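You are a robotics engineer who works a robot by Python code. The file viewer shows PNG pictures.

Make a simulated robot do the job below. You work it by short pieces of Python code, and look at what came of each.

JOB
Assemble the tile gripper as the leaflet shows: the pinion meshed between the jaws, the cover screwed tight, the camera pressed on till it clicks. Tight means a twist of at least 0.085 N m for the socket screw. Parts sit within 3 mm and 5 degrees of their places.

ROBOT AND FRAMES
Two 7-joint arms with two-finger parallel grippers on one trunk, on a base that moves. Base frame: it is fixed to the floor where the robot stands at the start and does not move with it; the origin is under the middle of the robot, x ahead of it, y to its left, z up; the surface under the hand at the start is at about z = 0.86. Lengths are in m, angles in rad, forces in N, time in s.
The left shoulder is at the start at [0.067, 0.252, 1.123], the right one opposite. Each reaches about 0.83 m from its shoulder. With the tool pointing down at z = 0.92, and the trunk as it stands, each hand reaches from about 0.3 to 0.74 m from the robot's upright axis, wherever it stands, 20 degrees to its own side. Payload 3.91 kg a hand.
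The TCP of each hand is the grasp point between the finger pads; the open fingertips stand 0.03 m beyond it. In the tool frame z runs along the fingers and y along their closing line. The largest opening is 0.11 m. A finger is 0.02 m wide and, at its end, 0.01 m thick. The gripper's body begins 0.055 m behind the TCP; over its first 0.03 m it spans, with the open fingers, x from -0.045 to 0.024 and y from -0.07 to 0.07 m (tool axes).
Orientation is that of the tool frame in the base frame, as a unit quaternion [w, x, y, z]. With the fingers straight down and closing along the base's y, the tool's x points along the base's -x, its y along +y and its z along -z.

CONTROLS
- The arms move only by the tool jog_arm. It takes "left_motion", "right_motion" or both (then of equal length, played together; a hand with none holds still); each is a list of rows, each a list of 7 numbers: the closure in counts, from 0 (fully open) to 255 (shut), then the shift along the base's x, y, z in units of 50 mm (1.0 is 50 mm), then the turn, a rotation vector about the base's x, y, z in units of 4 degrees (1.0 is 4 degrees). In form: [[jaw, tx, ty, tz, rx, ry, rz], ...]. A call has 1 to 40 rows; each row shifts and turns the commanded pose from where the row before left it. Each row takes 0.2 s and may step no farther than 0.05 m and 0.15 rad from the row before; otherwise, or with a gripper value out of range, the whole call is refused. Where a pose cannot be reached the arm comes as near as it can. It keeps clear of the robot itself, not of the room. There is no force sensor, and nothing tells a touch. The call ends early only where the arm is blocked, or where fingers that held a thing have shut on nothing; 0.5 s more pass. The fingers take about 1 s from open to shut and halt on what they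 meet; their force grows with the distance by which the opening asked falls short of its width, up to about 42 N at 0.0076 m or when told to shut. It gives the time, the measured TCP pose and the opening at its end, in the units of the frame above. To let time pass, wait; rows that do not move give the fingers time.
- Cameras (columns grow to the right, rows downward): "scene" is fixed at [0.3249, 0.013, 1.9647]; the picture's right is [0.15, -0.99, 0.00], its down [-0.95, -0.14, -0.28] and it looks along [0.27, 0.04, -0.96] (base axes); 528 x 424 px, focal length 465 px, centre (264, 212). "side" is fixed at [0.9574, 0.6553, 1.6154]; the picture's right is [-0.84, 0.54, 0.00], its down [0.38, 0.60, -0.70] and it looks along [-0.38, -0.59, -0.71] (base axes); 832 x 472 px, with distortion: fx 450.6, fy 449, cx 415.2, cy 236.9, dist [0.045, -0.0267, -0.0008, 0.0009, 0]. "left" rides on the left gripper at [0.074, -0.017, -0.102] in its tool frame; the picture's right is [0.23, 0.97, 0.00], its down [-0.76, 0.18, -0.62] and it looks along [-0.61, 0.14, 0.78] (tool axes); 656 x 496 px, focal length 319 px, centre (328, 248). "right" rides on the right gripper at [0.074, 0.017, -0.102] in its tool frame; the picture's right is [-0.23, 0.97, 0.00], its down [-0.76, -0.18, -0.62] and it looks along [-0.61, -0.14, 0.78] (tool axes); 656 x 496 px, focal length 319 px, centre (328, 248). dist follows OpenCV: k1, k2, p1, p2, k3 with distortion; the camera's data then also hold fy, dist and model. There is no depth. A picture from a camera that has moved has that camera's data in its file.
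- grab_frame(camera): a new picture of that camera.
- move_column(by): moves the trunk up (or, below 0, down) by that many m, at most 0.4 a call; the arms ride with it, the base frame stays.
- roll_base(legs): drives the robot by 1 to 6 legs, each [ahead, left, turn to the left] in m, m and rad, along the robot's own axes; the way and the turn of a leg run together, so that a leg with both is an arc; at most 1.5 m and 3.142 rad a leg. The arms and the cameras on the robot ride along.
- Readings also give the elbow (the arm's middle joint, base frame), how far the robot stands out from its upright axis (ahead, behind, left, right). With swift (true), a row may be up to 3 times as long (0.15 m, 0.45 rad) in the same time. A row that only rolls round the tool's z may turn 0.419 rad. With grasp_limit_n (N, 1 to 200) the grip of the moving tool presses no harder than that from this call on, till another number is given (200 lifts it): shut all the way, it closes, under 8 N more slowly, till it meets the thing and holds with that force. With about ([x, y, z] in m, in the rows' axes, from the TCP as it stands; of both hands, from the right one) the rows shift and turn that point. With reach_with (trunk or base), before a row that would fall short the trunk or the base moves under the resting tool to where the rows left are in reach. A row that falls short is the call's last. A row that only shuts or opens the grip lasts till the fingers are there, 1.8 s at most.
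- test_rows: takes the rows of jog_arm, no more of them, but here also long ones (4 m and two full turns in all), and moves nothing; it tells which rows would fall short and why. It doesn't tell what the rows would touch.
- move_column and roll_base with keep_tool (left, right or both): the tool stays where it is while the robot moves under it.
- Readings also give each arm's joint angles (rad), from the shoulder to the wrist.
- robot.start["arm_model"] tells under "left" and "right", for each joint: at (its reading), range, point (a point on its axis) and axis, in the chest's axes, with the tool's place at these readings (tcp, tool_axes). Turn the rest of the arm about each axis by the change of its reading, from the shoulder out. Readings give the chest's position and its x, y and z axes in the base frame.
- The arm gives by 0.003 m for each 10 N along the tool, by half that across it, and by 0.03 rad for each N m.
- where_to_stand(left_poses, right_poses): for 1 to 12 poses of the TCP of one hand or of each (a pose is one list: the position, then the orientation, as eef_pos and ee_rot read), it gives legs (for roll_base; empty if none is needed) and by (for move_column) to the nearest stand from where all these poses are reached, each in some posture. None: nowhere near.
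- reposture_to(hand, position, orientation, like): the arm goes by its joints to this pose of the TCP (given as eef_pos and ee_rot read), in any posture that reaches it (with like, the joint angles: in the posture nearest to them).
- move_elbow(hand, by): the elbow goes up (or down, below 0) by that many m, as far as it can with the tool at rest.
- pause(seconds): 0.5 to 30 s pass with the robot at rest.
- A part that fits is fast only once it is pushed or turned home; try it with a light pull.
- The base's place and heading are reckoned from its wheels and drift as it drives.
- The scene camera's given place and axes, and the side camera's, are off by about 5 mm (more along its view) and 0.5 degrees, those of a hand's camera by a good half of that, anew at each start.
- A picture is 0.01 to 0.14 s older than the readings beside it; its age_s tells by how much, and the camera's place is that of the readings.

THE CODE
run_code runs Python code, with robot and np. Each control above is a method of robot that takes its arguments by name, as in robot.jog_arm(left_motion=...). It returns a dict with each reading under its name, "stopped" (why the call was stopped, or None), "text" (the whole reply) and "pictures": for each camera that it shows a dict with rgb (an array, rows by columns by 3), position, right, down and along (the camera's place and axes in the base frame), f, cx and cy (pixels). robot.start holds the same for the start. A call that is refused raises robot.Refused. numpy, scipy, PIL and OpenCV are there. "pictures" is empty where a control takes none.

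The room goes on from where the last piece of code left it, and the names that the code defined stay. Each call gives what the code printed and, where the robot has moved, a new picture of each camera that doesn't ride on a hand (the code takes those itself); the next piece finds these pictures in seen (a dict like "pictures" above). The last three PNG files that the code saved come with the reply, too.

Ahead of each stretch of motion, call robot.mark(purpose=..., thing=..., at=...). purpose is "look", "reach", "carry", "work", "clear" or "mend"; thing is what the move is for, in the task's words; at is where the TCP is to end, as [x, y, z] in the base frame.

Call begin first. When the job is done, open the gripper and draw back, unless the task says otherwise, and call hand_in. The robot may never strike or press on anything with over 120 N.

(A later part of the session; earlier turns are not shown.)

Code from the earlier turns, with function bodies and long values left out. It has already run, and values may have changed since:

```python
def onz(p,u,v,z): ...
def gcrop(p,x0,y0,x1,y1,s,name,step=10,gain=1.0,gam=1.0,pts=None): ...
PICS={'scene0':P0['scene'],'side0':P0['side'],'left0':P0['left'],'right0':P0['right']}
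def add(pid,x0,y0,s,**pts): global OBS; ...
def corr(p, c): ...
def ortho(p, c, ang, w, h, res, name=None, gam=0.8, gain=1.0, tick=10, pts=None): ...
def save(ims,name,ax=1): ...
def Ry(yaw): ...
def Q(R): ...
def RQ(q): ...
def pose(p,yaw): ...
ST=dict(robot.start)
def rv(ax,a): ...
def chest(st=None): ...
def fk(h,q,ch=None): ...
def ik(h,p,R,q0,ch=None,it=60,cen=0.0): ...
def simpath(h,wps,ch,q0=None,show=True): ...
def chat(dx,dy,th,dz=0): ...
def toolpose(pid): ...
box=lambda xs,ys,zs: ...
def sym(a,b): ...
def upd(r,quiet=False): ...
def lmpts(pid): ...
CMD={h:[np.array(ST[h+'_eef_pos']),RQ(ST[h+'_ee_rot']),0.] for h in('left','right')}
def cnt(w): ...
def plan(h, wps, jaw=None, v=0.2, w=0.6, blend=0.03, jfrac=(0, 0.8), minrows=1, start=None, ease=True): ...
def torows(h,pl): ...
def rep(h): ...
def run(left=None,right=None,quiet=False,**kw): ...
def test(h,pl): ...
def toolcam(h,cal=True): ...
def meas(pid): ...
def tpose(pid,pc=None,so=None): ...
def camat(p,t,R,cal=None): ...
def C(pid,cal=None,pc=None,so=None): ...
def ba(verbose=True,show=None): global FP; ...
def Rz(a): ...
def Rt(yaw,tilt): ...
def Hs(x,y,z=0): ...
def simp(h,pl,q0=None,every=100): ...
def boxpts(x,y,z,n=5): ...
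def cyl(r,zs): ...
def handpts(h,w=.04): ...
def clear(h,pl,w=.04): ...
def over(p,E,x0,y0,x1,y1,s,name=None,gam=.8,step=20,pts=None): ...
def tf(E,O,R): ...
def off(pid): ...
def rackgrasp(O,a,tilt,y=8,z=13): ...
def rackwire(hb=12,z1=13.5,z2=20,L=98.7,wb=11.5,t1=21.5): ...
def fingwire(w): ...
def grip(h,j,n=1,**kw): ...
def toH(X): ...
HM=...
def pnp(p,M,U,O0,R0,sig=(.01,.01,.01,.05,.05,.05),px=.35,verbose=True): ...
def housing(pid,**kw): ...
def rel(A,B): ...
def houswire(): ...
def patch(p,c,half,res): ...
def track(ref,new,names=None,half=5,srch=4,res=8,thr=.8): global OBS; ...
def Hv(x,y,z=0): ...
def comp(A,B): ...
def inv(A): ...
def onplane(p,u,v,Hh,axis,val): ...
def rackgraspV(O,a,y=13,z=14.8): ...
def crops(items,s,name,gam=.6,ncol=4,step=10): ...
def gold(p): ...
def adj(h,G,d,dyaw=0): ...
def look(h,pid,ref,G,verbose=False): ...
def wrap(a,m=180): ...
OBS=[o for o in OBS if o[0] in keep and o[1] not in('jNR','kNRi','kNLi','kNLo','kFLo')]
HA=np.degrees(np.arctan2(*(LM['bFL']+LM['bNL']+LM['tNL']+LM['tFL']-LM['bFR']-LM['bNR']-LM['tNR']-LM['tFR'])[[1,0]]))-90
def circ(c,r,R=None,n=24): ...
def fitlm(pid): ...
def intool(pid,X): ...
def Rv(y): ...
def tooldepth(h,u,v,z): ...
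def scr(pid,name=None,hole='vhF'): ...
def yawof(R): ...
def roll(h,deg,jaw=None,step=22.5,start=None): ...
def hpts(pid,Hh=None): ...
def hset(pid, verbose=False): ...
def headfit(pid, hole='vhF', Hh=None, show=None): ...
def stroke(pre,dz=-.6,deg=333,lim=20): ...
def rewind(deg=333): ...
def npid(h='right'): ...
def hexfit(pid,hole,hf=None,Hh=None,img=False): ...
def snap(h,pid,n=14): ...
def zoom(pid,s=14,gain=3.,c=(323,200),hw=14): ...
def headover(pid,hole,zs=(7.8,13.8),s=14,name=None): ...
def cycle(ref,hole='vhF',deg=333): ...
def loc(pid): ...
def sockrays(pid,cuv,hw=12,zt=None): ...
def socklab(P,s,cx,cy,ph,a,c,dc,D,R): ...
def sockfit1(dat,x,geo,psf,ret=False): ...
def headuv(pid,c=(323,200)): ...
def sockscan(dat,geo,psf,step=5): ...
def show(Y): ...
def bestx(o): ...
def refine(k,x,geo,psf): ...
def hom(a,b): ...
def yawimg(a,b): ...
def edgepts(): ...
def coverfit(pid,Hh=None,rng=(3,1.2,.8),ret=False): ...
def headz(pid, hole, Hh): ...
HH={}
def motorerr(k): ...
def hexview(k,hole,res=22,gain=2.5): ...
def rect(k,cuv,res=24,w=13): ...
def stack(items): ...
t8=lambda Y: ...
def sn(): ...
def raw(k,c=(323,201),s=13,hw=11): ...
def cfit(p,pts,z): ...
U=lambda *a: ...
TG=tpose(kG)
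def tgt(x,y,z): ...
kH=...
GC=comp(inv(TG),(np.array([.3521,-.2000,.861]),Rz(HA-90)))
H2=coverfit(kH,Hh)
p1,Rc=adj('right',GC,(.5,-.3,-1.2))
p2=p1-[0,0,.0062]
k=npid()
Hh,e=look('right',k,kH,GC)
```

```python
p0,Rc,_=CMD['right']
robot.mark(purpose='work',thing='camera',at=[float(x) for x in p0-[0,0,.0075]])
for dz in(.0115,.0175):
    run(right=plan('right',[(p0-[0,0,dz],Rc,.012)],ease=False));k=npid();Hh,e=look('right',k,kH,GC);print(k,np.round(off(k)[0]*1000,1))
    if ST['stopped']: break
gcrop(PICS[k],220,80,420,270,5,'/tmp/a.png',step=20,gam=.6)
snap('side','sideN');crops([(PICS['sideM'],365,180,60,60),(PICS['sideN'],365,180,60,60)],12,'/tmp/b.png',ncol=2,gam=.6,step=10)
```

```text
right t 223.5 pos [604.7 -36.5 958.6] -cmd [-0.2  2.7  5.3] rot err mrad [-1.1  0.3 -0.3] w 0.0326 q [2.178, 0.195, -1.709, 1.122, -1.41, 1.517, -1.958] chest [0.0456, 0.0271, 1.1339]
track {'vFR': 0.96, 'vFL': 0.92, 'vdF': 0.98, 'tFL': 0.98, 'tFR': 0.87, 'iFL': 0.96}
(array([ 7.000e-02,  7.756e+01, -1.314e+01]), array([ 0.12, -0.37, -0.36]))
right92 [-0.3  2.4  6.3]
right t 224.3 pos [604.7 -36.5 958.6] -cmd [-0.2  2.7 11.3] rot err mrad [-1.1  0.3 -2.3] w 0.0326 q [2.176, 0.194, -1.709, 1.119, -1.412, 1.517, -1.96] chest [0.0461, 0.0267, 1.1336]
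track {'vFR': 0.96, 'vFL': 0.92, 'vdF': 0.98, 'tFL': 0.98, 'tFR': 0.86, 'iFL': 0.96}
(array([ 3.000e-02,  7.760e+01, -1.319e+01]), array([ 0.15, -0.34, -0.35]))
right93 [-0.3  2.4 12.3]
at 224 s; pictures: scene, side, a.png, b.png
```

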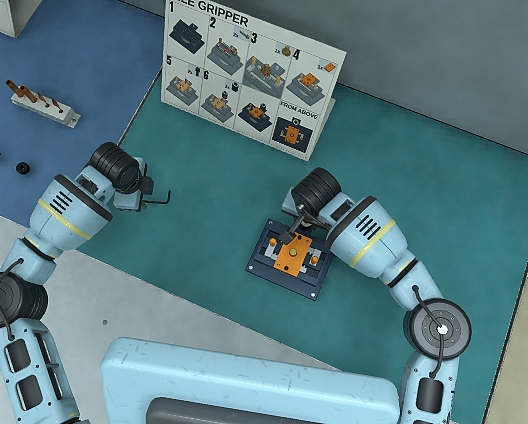

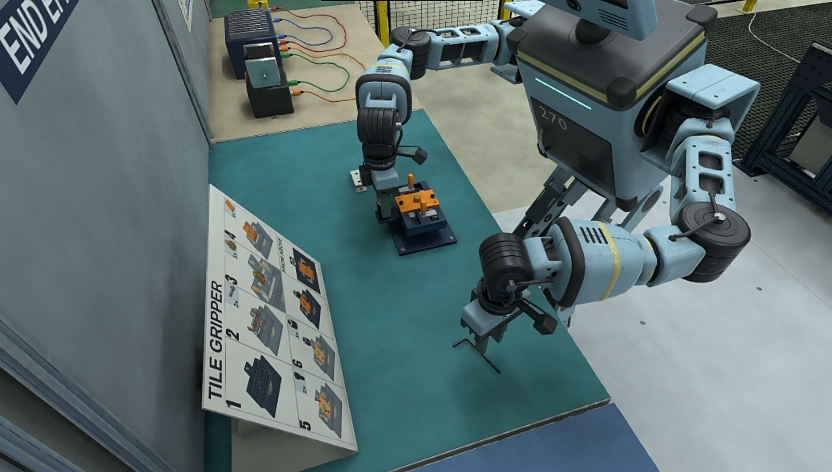

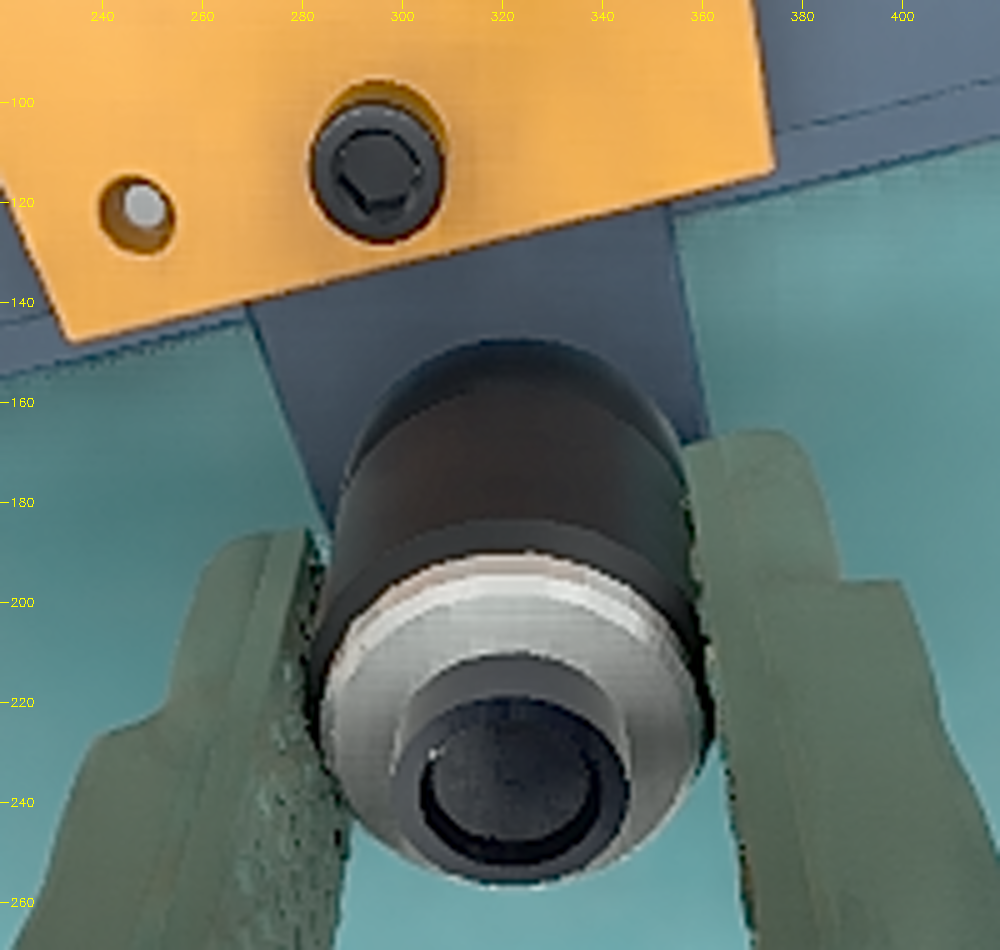

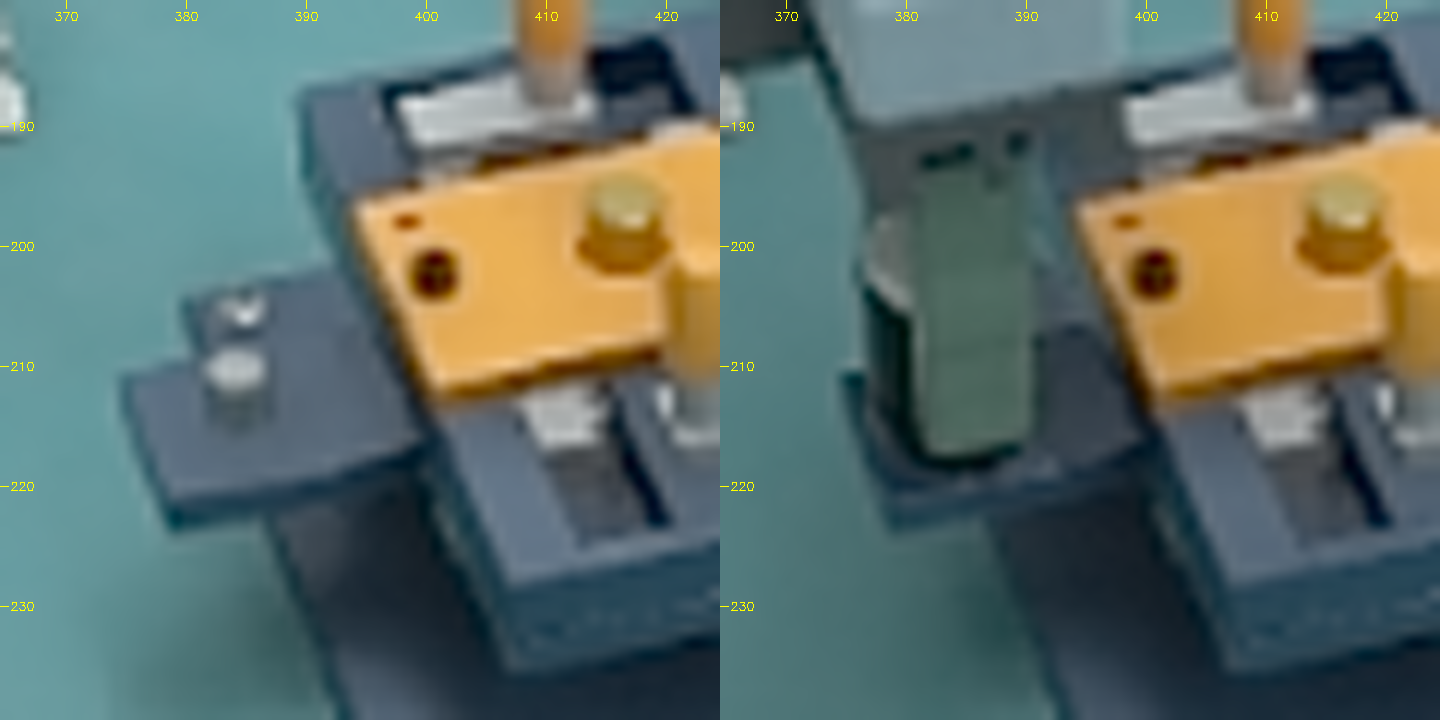

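```python
p0,Rc,_=CMD['right'];p1=np.array([p0[0]-.0003,p0[1]+.0015,.9586+.0018])
robot.mark(purpose='work',thing='camera (light pull check)',at=[float(x) for x in p1])
run(right=plan('right',[(p1-[0,0,.003],Rc,.02),(p1,Rc,.006)],ease=False));k=npid();Hh,e=look('right',k,kH,GC);print(k,np.round(off(k)[0]*1000,1))
gcrop(PICS[k],220,80,420,270,5,'/tmp/a.png',step=20,gam=.6)
```

```text
right t 225.7 pos [604.7 -36.4 958.6] -cmd [ 0.1  1.3 -1.8] rot err mrad [-3.1  0.6 -0.3] w 0.0326 q [2.18, 0.197, -1.707, 1.126, -1.412, 1.518, -1.955] chest [0.0476, 0.0264, 1.1317]
track {'vFR': 0.96, 'vFL': 0.92, 'vdF': 0.98, 'tFL': 0.98, 'tFR': 0.89, 'iFL': 0.96}
(array([ 3.000e-02,  7.758e+01, -1.308e+01]), array([ 0.11, -0.44, -0.35]))
right94 [ 0.1  0.9 -0.7]
at 226 s; pictures: scene, side, a.png
```

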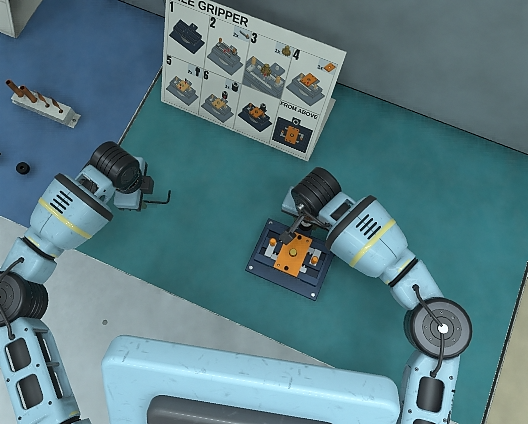

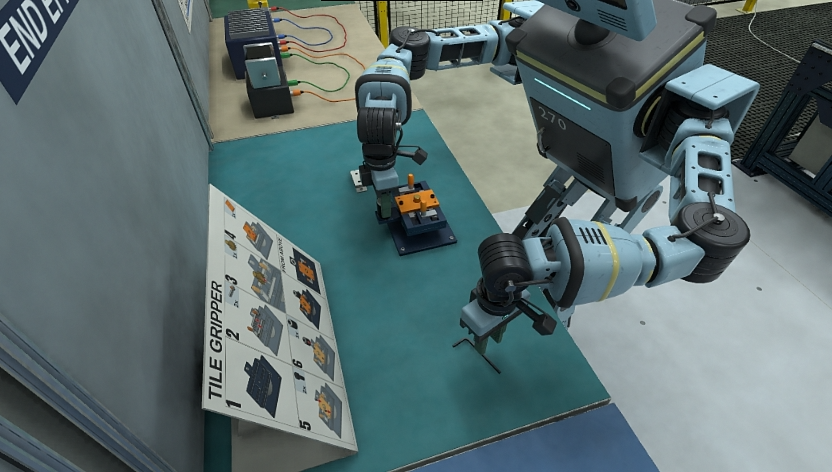

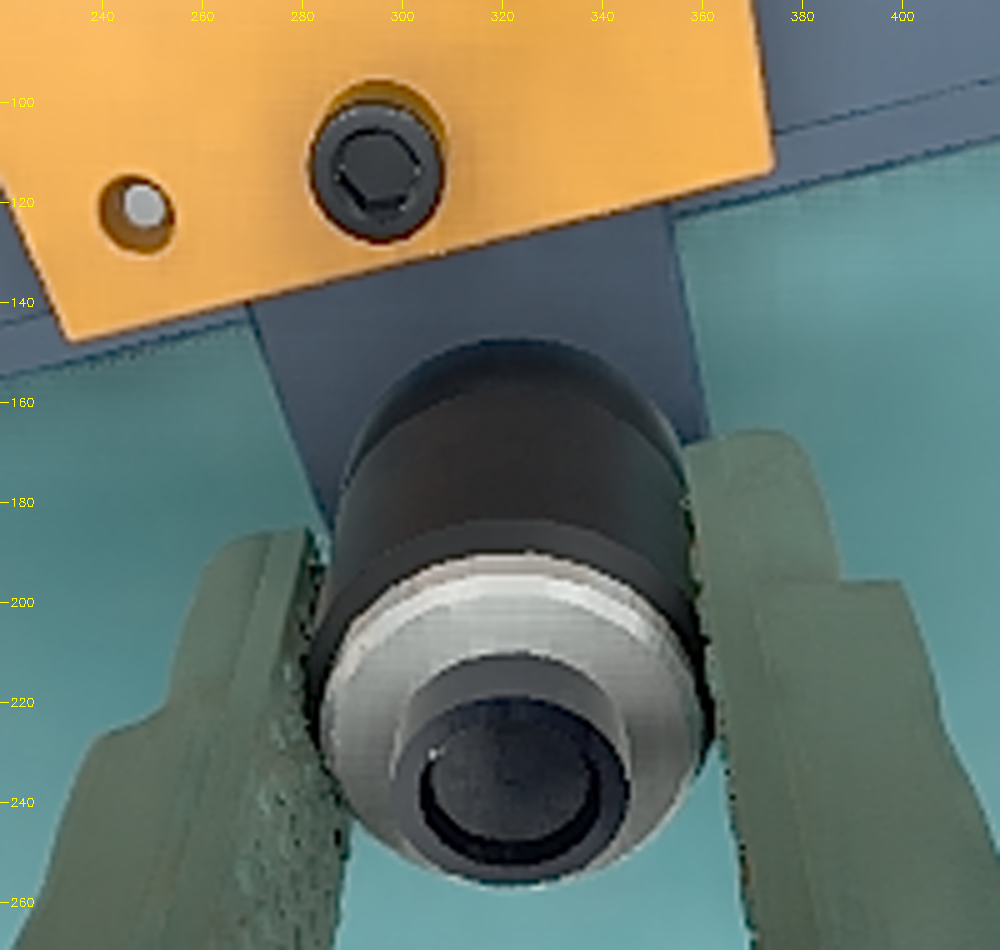

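```python
p0,Rc,_=CMD['right'];p1=p0+[0,.0005,.0016]
robot.mark(purpose='work',thing='camera (light pull check)',at=[float(x) for x in p1])
run(right=[(255,p1,Rc)]);k=npid();Hh,e=look('right',k,kH,GC);print(k,np.round(off(k)[0]*1000,1))
gcrop(PICS[k],220,80,420,270,5,'/tmp/a.png',step=20,gam=.6)
```

```text
right t 225.9 pos [604.7 -36.4 958.6] -cmd [ 0.1  0.8 -3.4] rot err mrad [-3.1  0.6 -0.3] w 0.0326 q [2.18, 0.197, -1.707, 1.126, -1.412, 1.518, -1.955] chest [0.0477, 0.0263, 1.1317]
track {'vFR': 0.96, 'vFL': 0.92, 'vdF': 0.98, 'tFL': 0.98, 'tFR': 0.88, 'iFL': 0.96}
(array([ 3.000e-02,  7.757e+01, -1.309e+01]), array([ 0.1 , -0.44, -0.35]))
right95 [ 0.   0.4 -2.4]
at 226 s; pictures: scene, side, a.png
```

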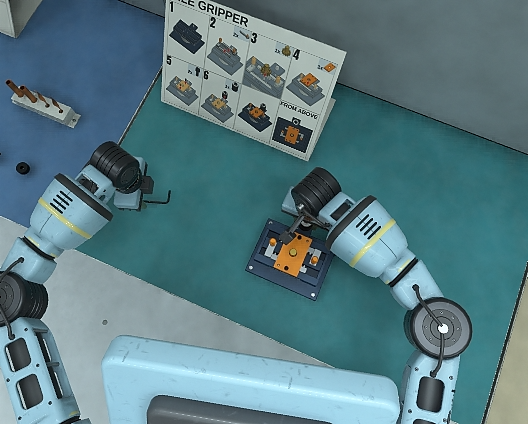

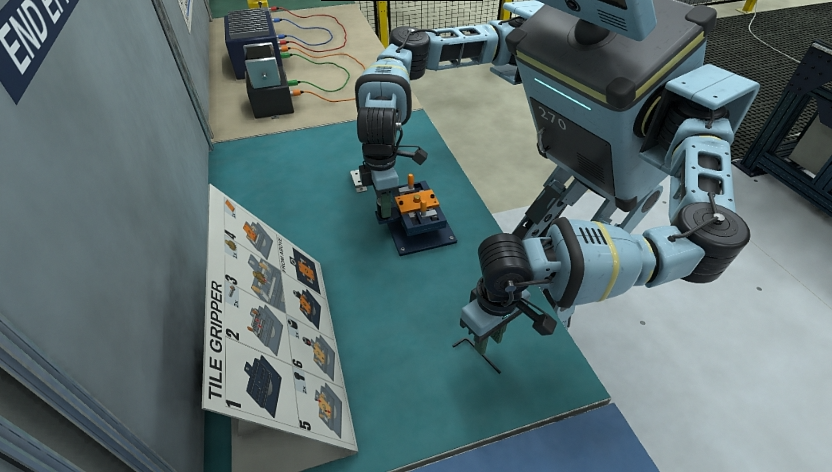

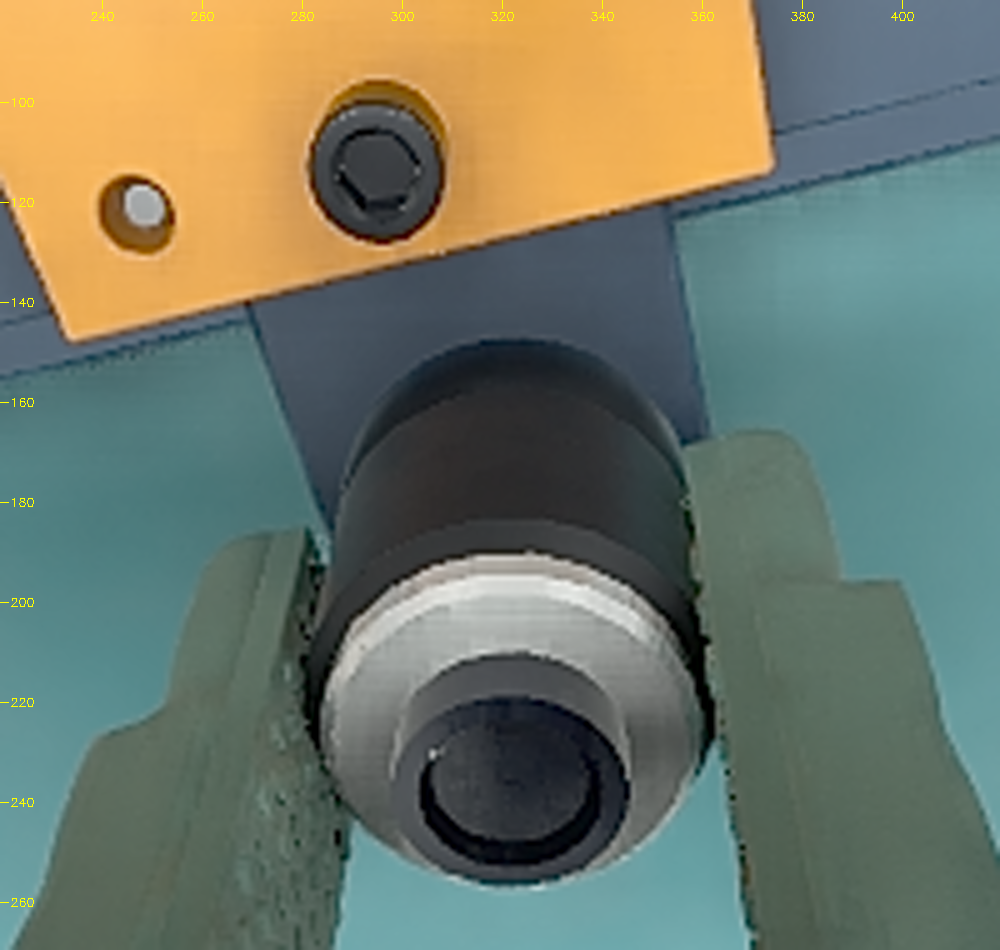

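```python
upd(robot.pause(seconds=.6));rep('right');k=npid();Hh,e=look('right',k,kH,GC);print(k,np.round(off(k)[0]*1000,1))
gcrop(PICS[k],220,80,420,270,5,'/tmp/a.png',step=20,gam=.6)
```

```text
right t 226.5 pos [604.7 -36.5 958.6] -cmd [ 0.1  0.7 -3.4] rot err mrad [-3.1  0.6 -0.3] w 0.0326 q [2.18, 0.197, -1.707, 1.127, -1.412, 1.518, -1.955] chest [0.0478, 0.0264, 1.1317]
track {'vFR': 0.96, 'vFL': 0.92, 'vdF': 0.97, 'tFL': 0.98, 'tFR': 0.86, 'iFL': 0.96}
(array([ 5.000e-02,  7.757e+01, -1.301e+01]), array([ 0.1 , -0.4 , -0.36]))
right96 [ 0.1  0.4 -2.4]
at 227 s; pictures: scene, side, a.png
```

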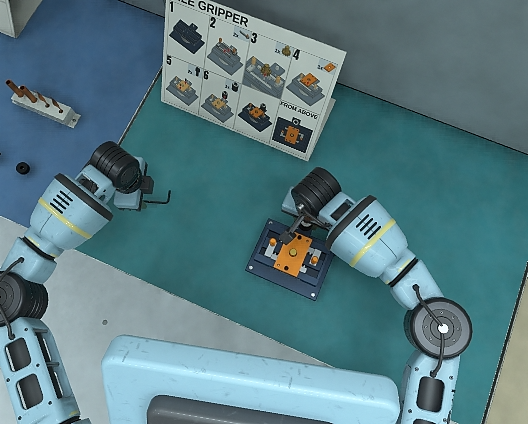

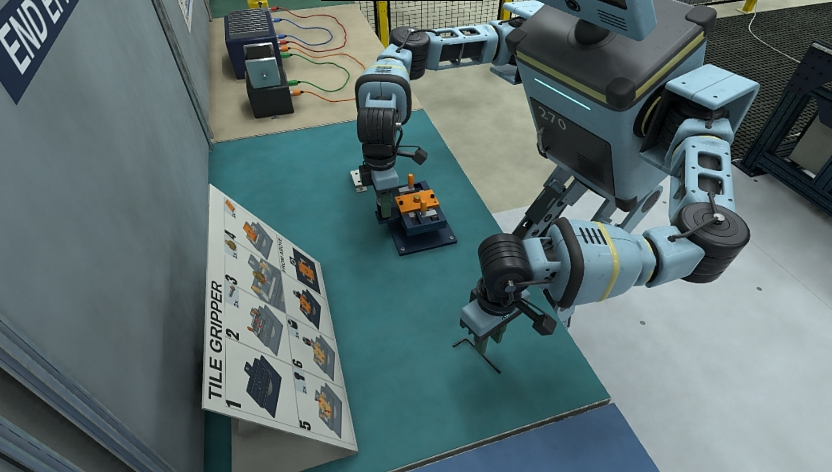

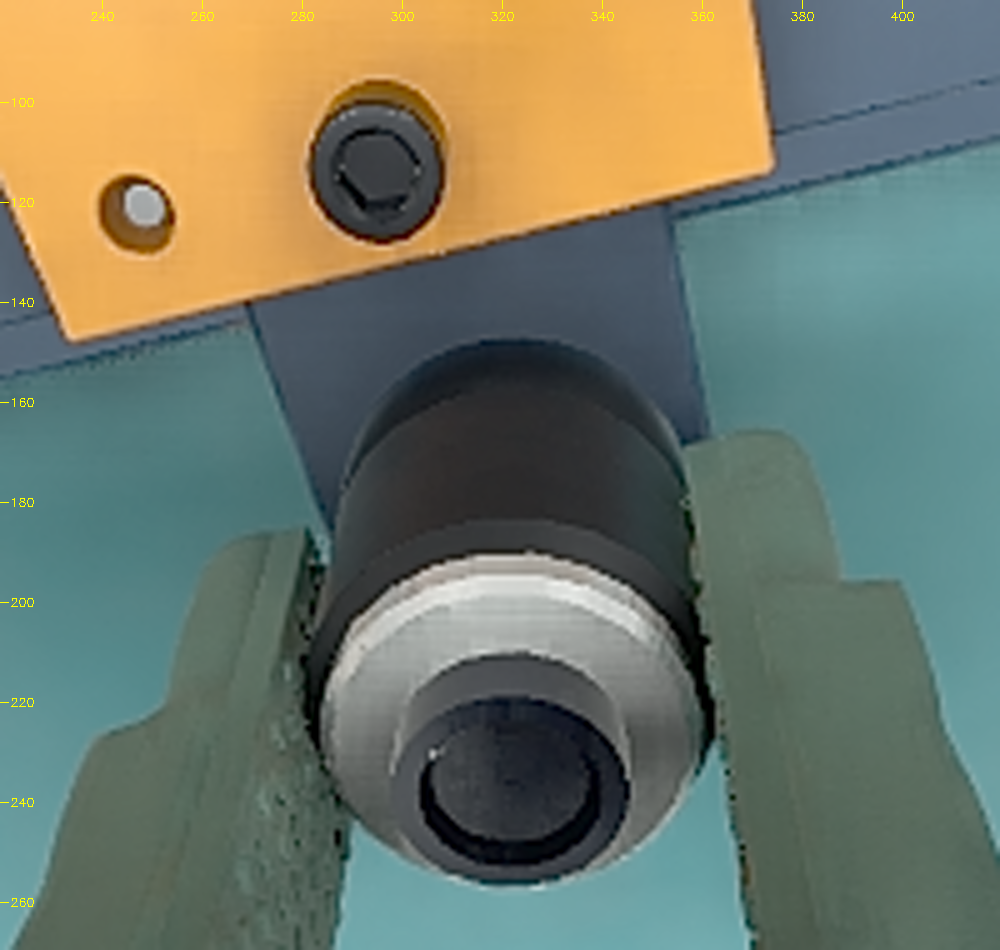

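```python
p0,Rc,_=CMD['right'];p1=p0-[0,0,.0035];jo=cnt(.05);pE=np.array([.53,-.09,1.11])
plr=[(255,p1,Rc),(jo,p1,Rc)]+plan('right',[(p1+[0,0,.06],Rc,.1),(pE,Rc,.17)],start=(p1,Rc,jo),jaw=cnt(.08),jfrac=(.35,.9))
q0,Rl,jl=CMD['left']
pll=[(jl,q0,Rl)]*2+plan('left',[(q0+[-.01,0,.03],Rl,.07),(q0+[-.07,.01,.11],Rl,.12)],jaw=cnt(.08),jfrac=(.35,.9))
clear('left',pll,.08);r1=test('right',plr);r2=test('left',pll)
if 'every row' in r1['text'] and 'every row' in r2['text']:
    robot.mark(purpose='clear',thing='camera',at=[float(x) for x in pE])
    run(right=plr[:2])
    if not ST['stopped'] and ST['right_gripper_width']>.04:
        run(right=plr[2:],left=pll[2:])
        kE=npid();snap('right',kE,n=30);snap('scene','sceneZ');snap('side','sideZ')
        gcrop(PICS[kE],220,0,560,260,4,'/tmp/a.png',step=20,gam=.7)
        crops([(PICS['sceneZ'],240,200,100,100),(PICS['sideZ'],365,163,100,100)],7,'/tmp/b.png',ncol=2,gam=.7,step=20)
        save([np.concatenate([PICS['scene0']['rgb'],PICS['sceneZ']['rgb']],1)],'/tmp/c.png',0)
```

```text
12 {'body': (233, 0, 'wall', 437), 'box': (261, 0, 'wall', 467), 'cam': (330, 0, 'wall', 525), 'wrist': (287, 0, 'wall', 444), 'fing': (210, 0, 'wall', 446)}
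11 every row is in reach
11 every row is in reach
right t 227.4 pos [605.2 -35.4 959.4] -cmd [0.6 1.8 0.9] rot err mrad [-3.1  0.6 -0.3] w 0.0496 q [2.178, 0.194, -1.707, 1.122, -1.412, 1.518, -1.955] chest [0.0474, 0.0263, 1.1318]
left t 229.6 pos [ 543.7  363.9 1039.8] -cmd [-3.2  0.9 -0.2] rot err mrad [ 1.6 -4.2  6.5] w 0.0794 q [2.173, 0.916, -1.421, 1.559, 1.639, -1.813, -0.838] chest [0.0473, 0.0264, 1.1314]
right t 229.6 pos [ 530.7  -87.  1108.3] -cmd [ 0.7  3.  -1.7] rot err mrad [-1.4 -1.7 -0.3] w 0.079 q [2.44, 0.428, -1.604, 1.466, -1.234, 1.726, -1.812] chest [0.0473, 0.0264, 1.1314]
at 230 s; pictures: scene, side, a.png, b.png, c.png
```

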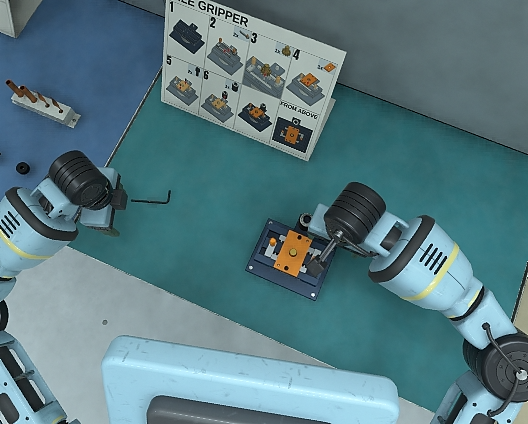

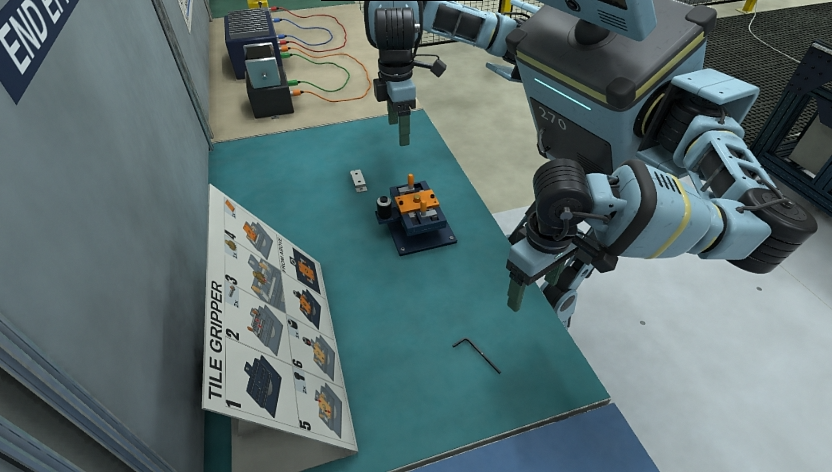

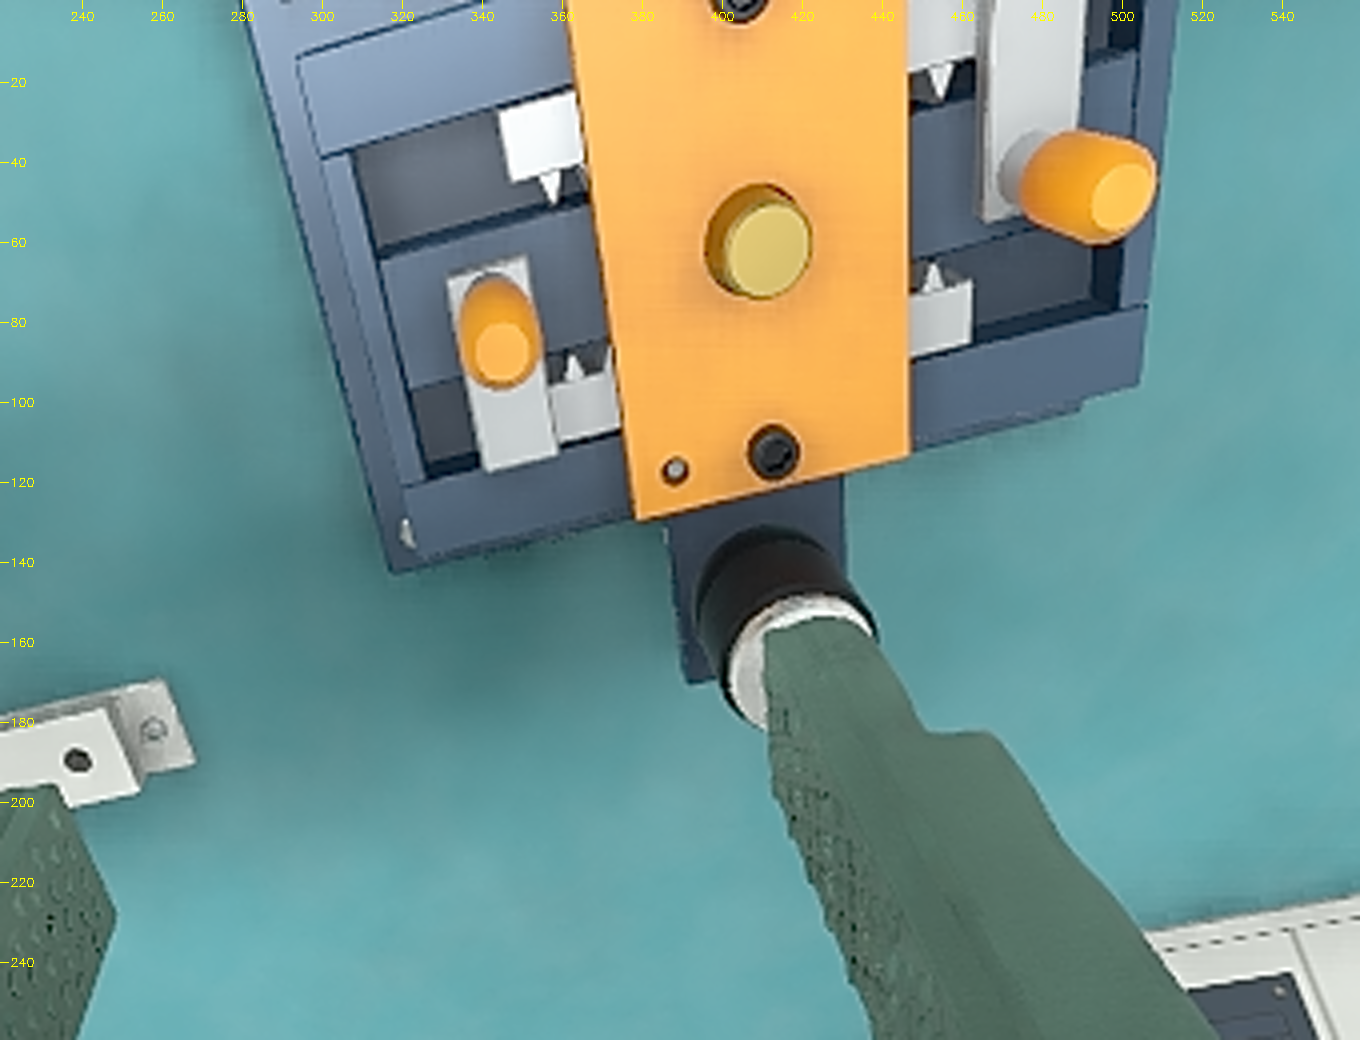

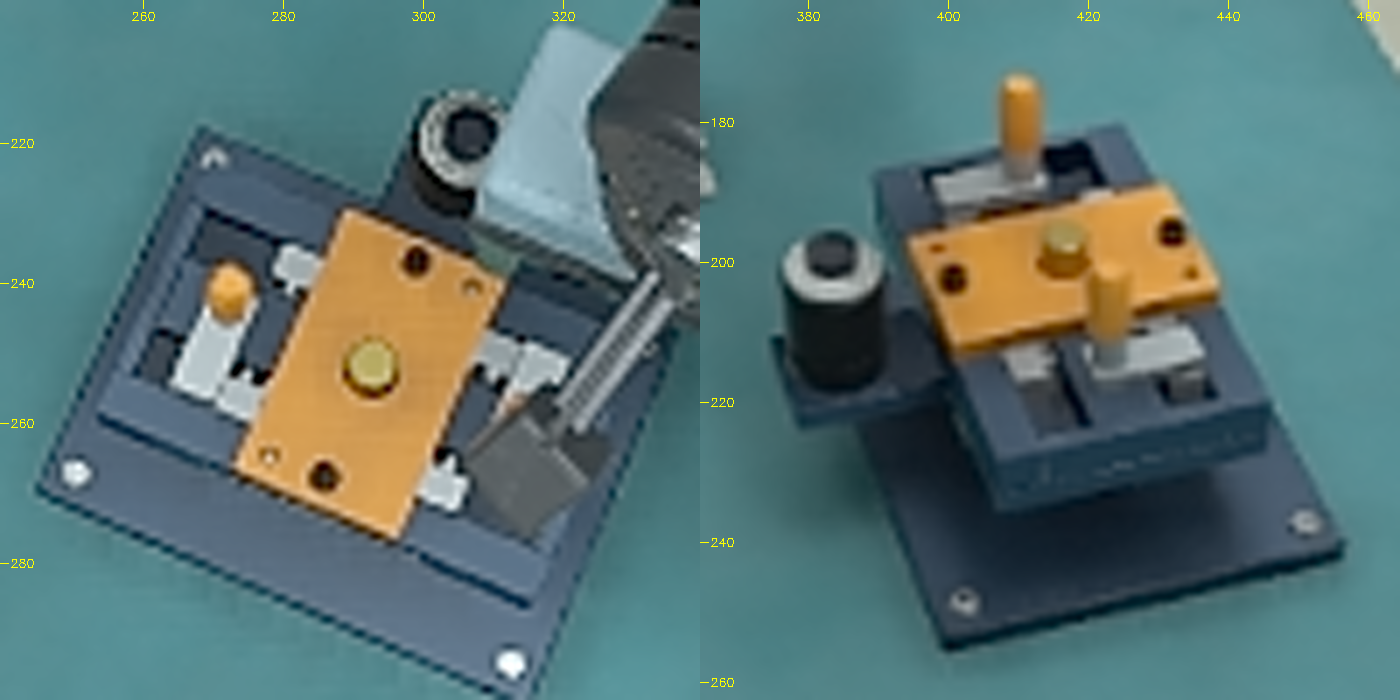

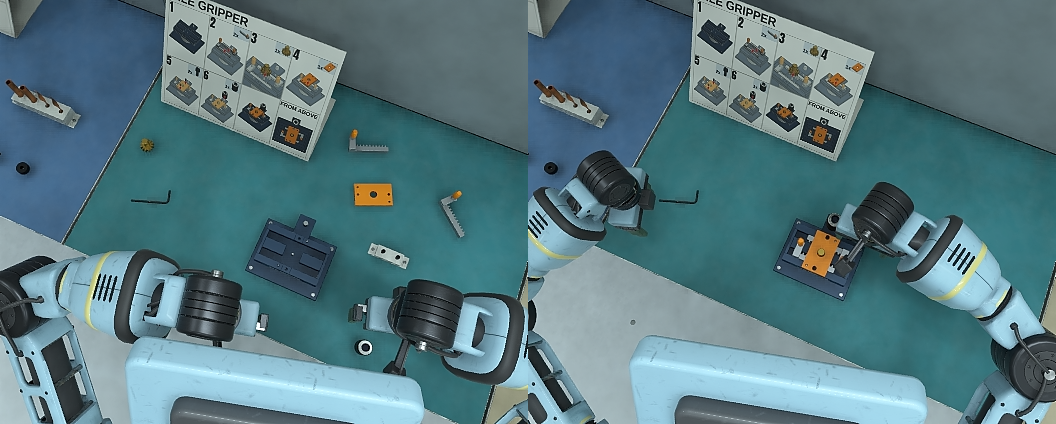

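Request:
hand_in()

```text
Handed in.
```

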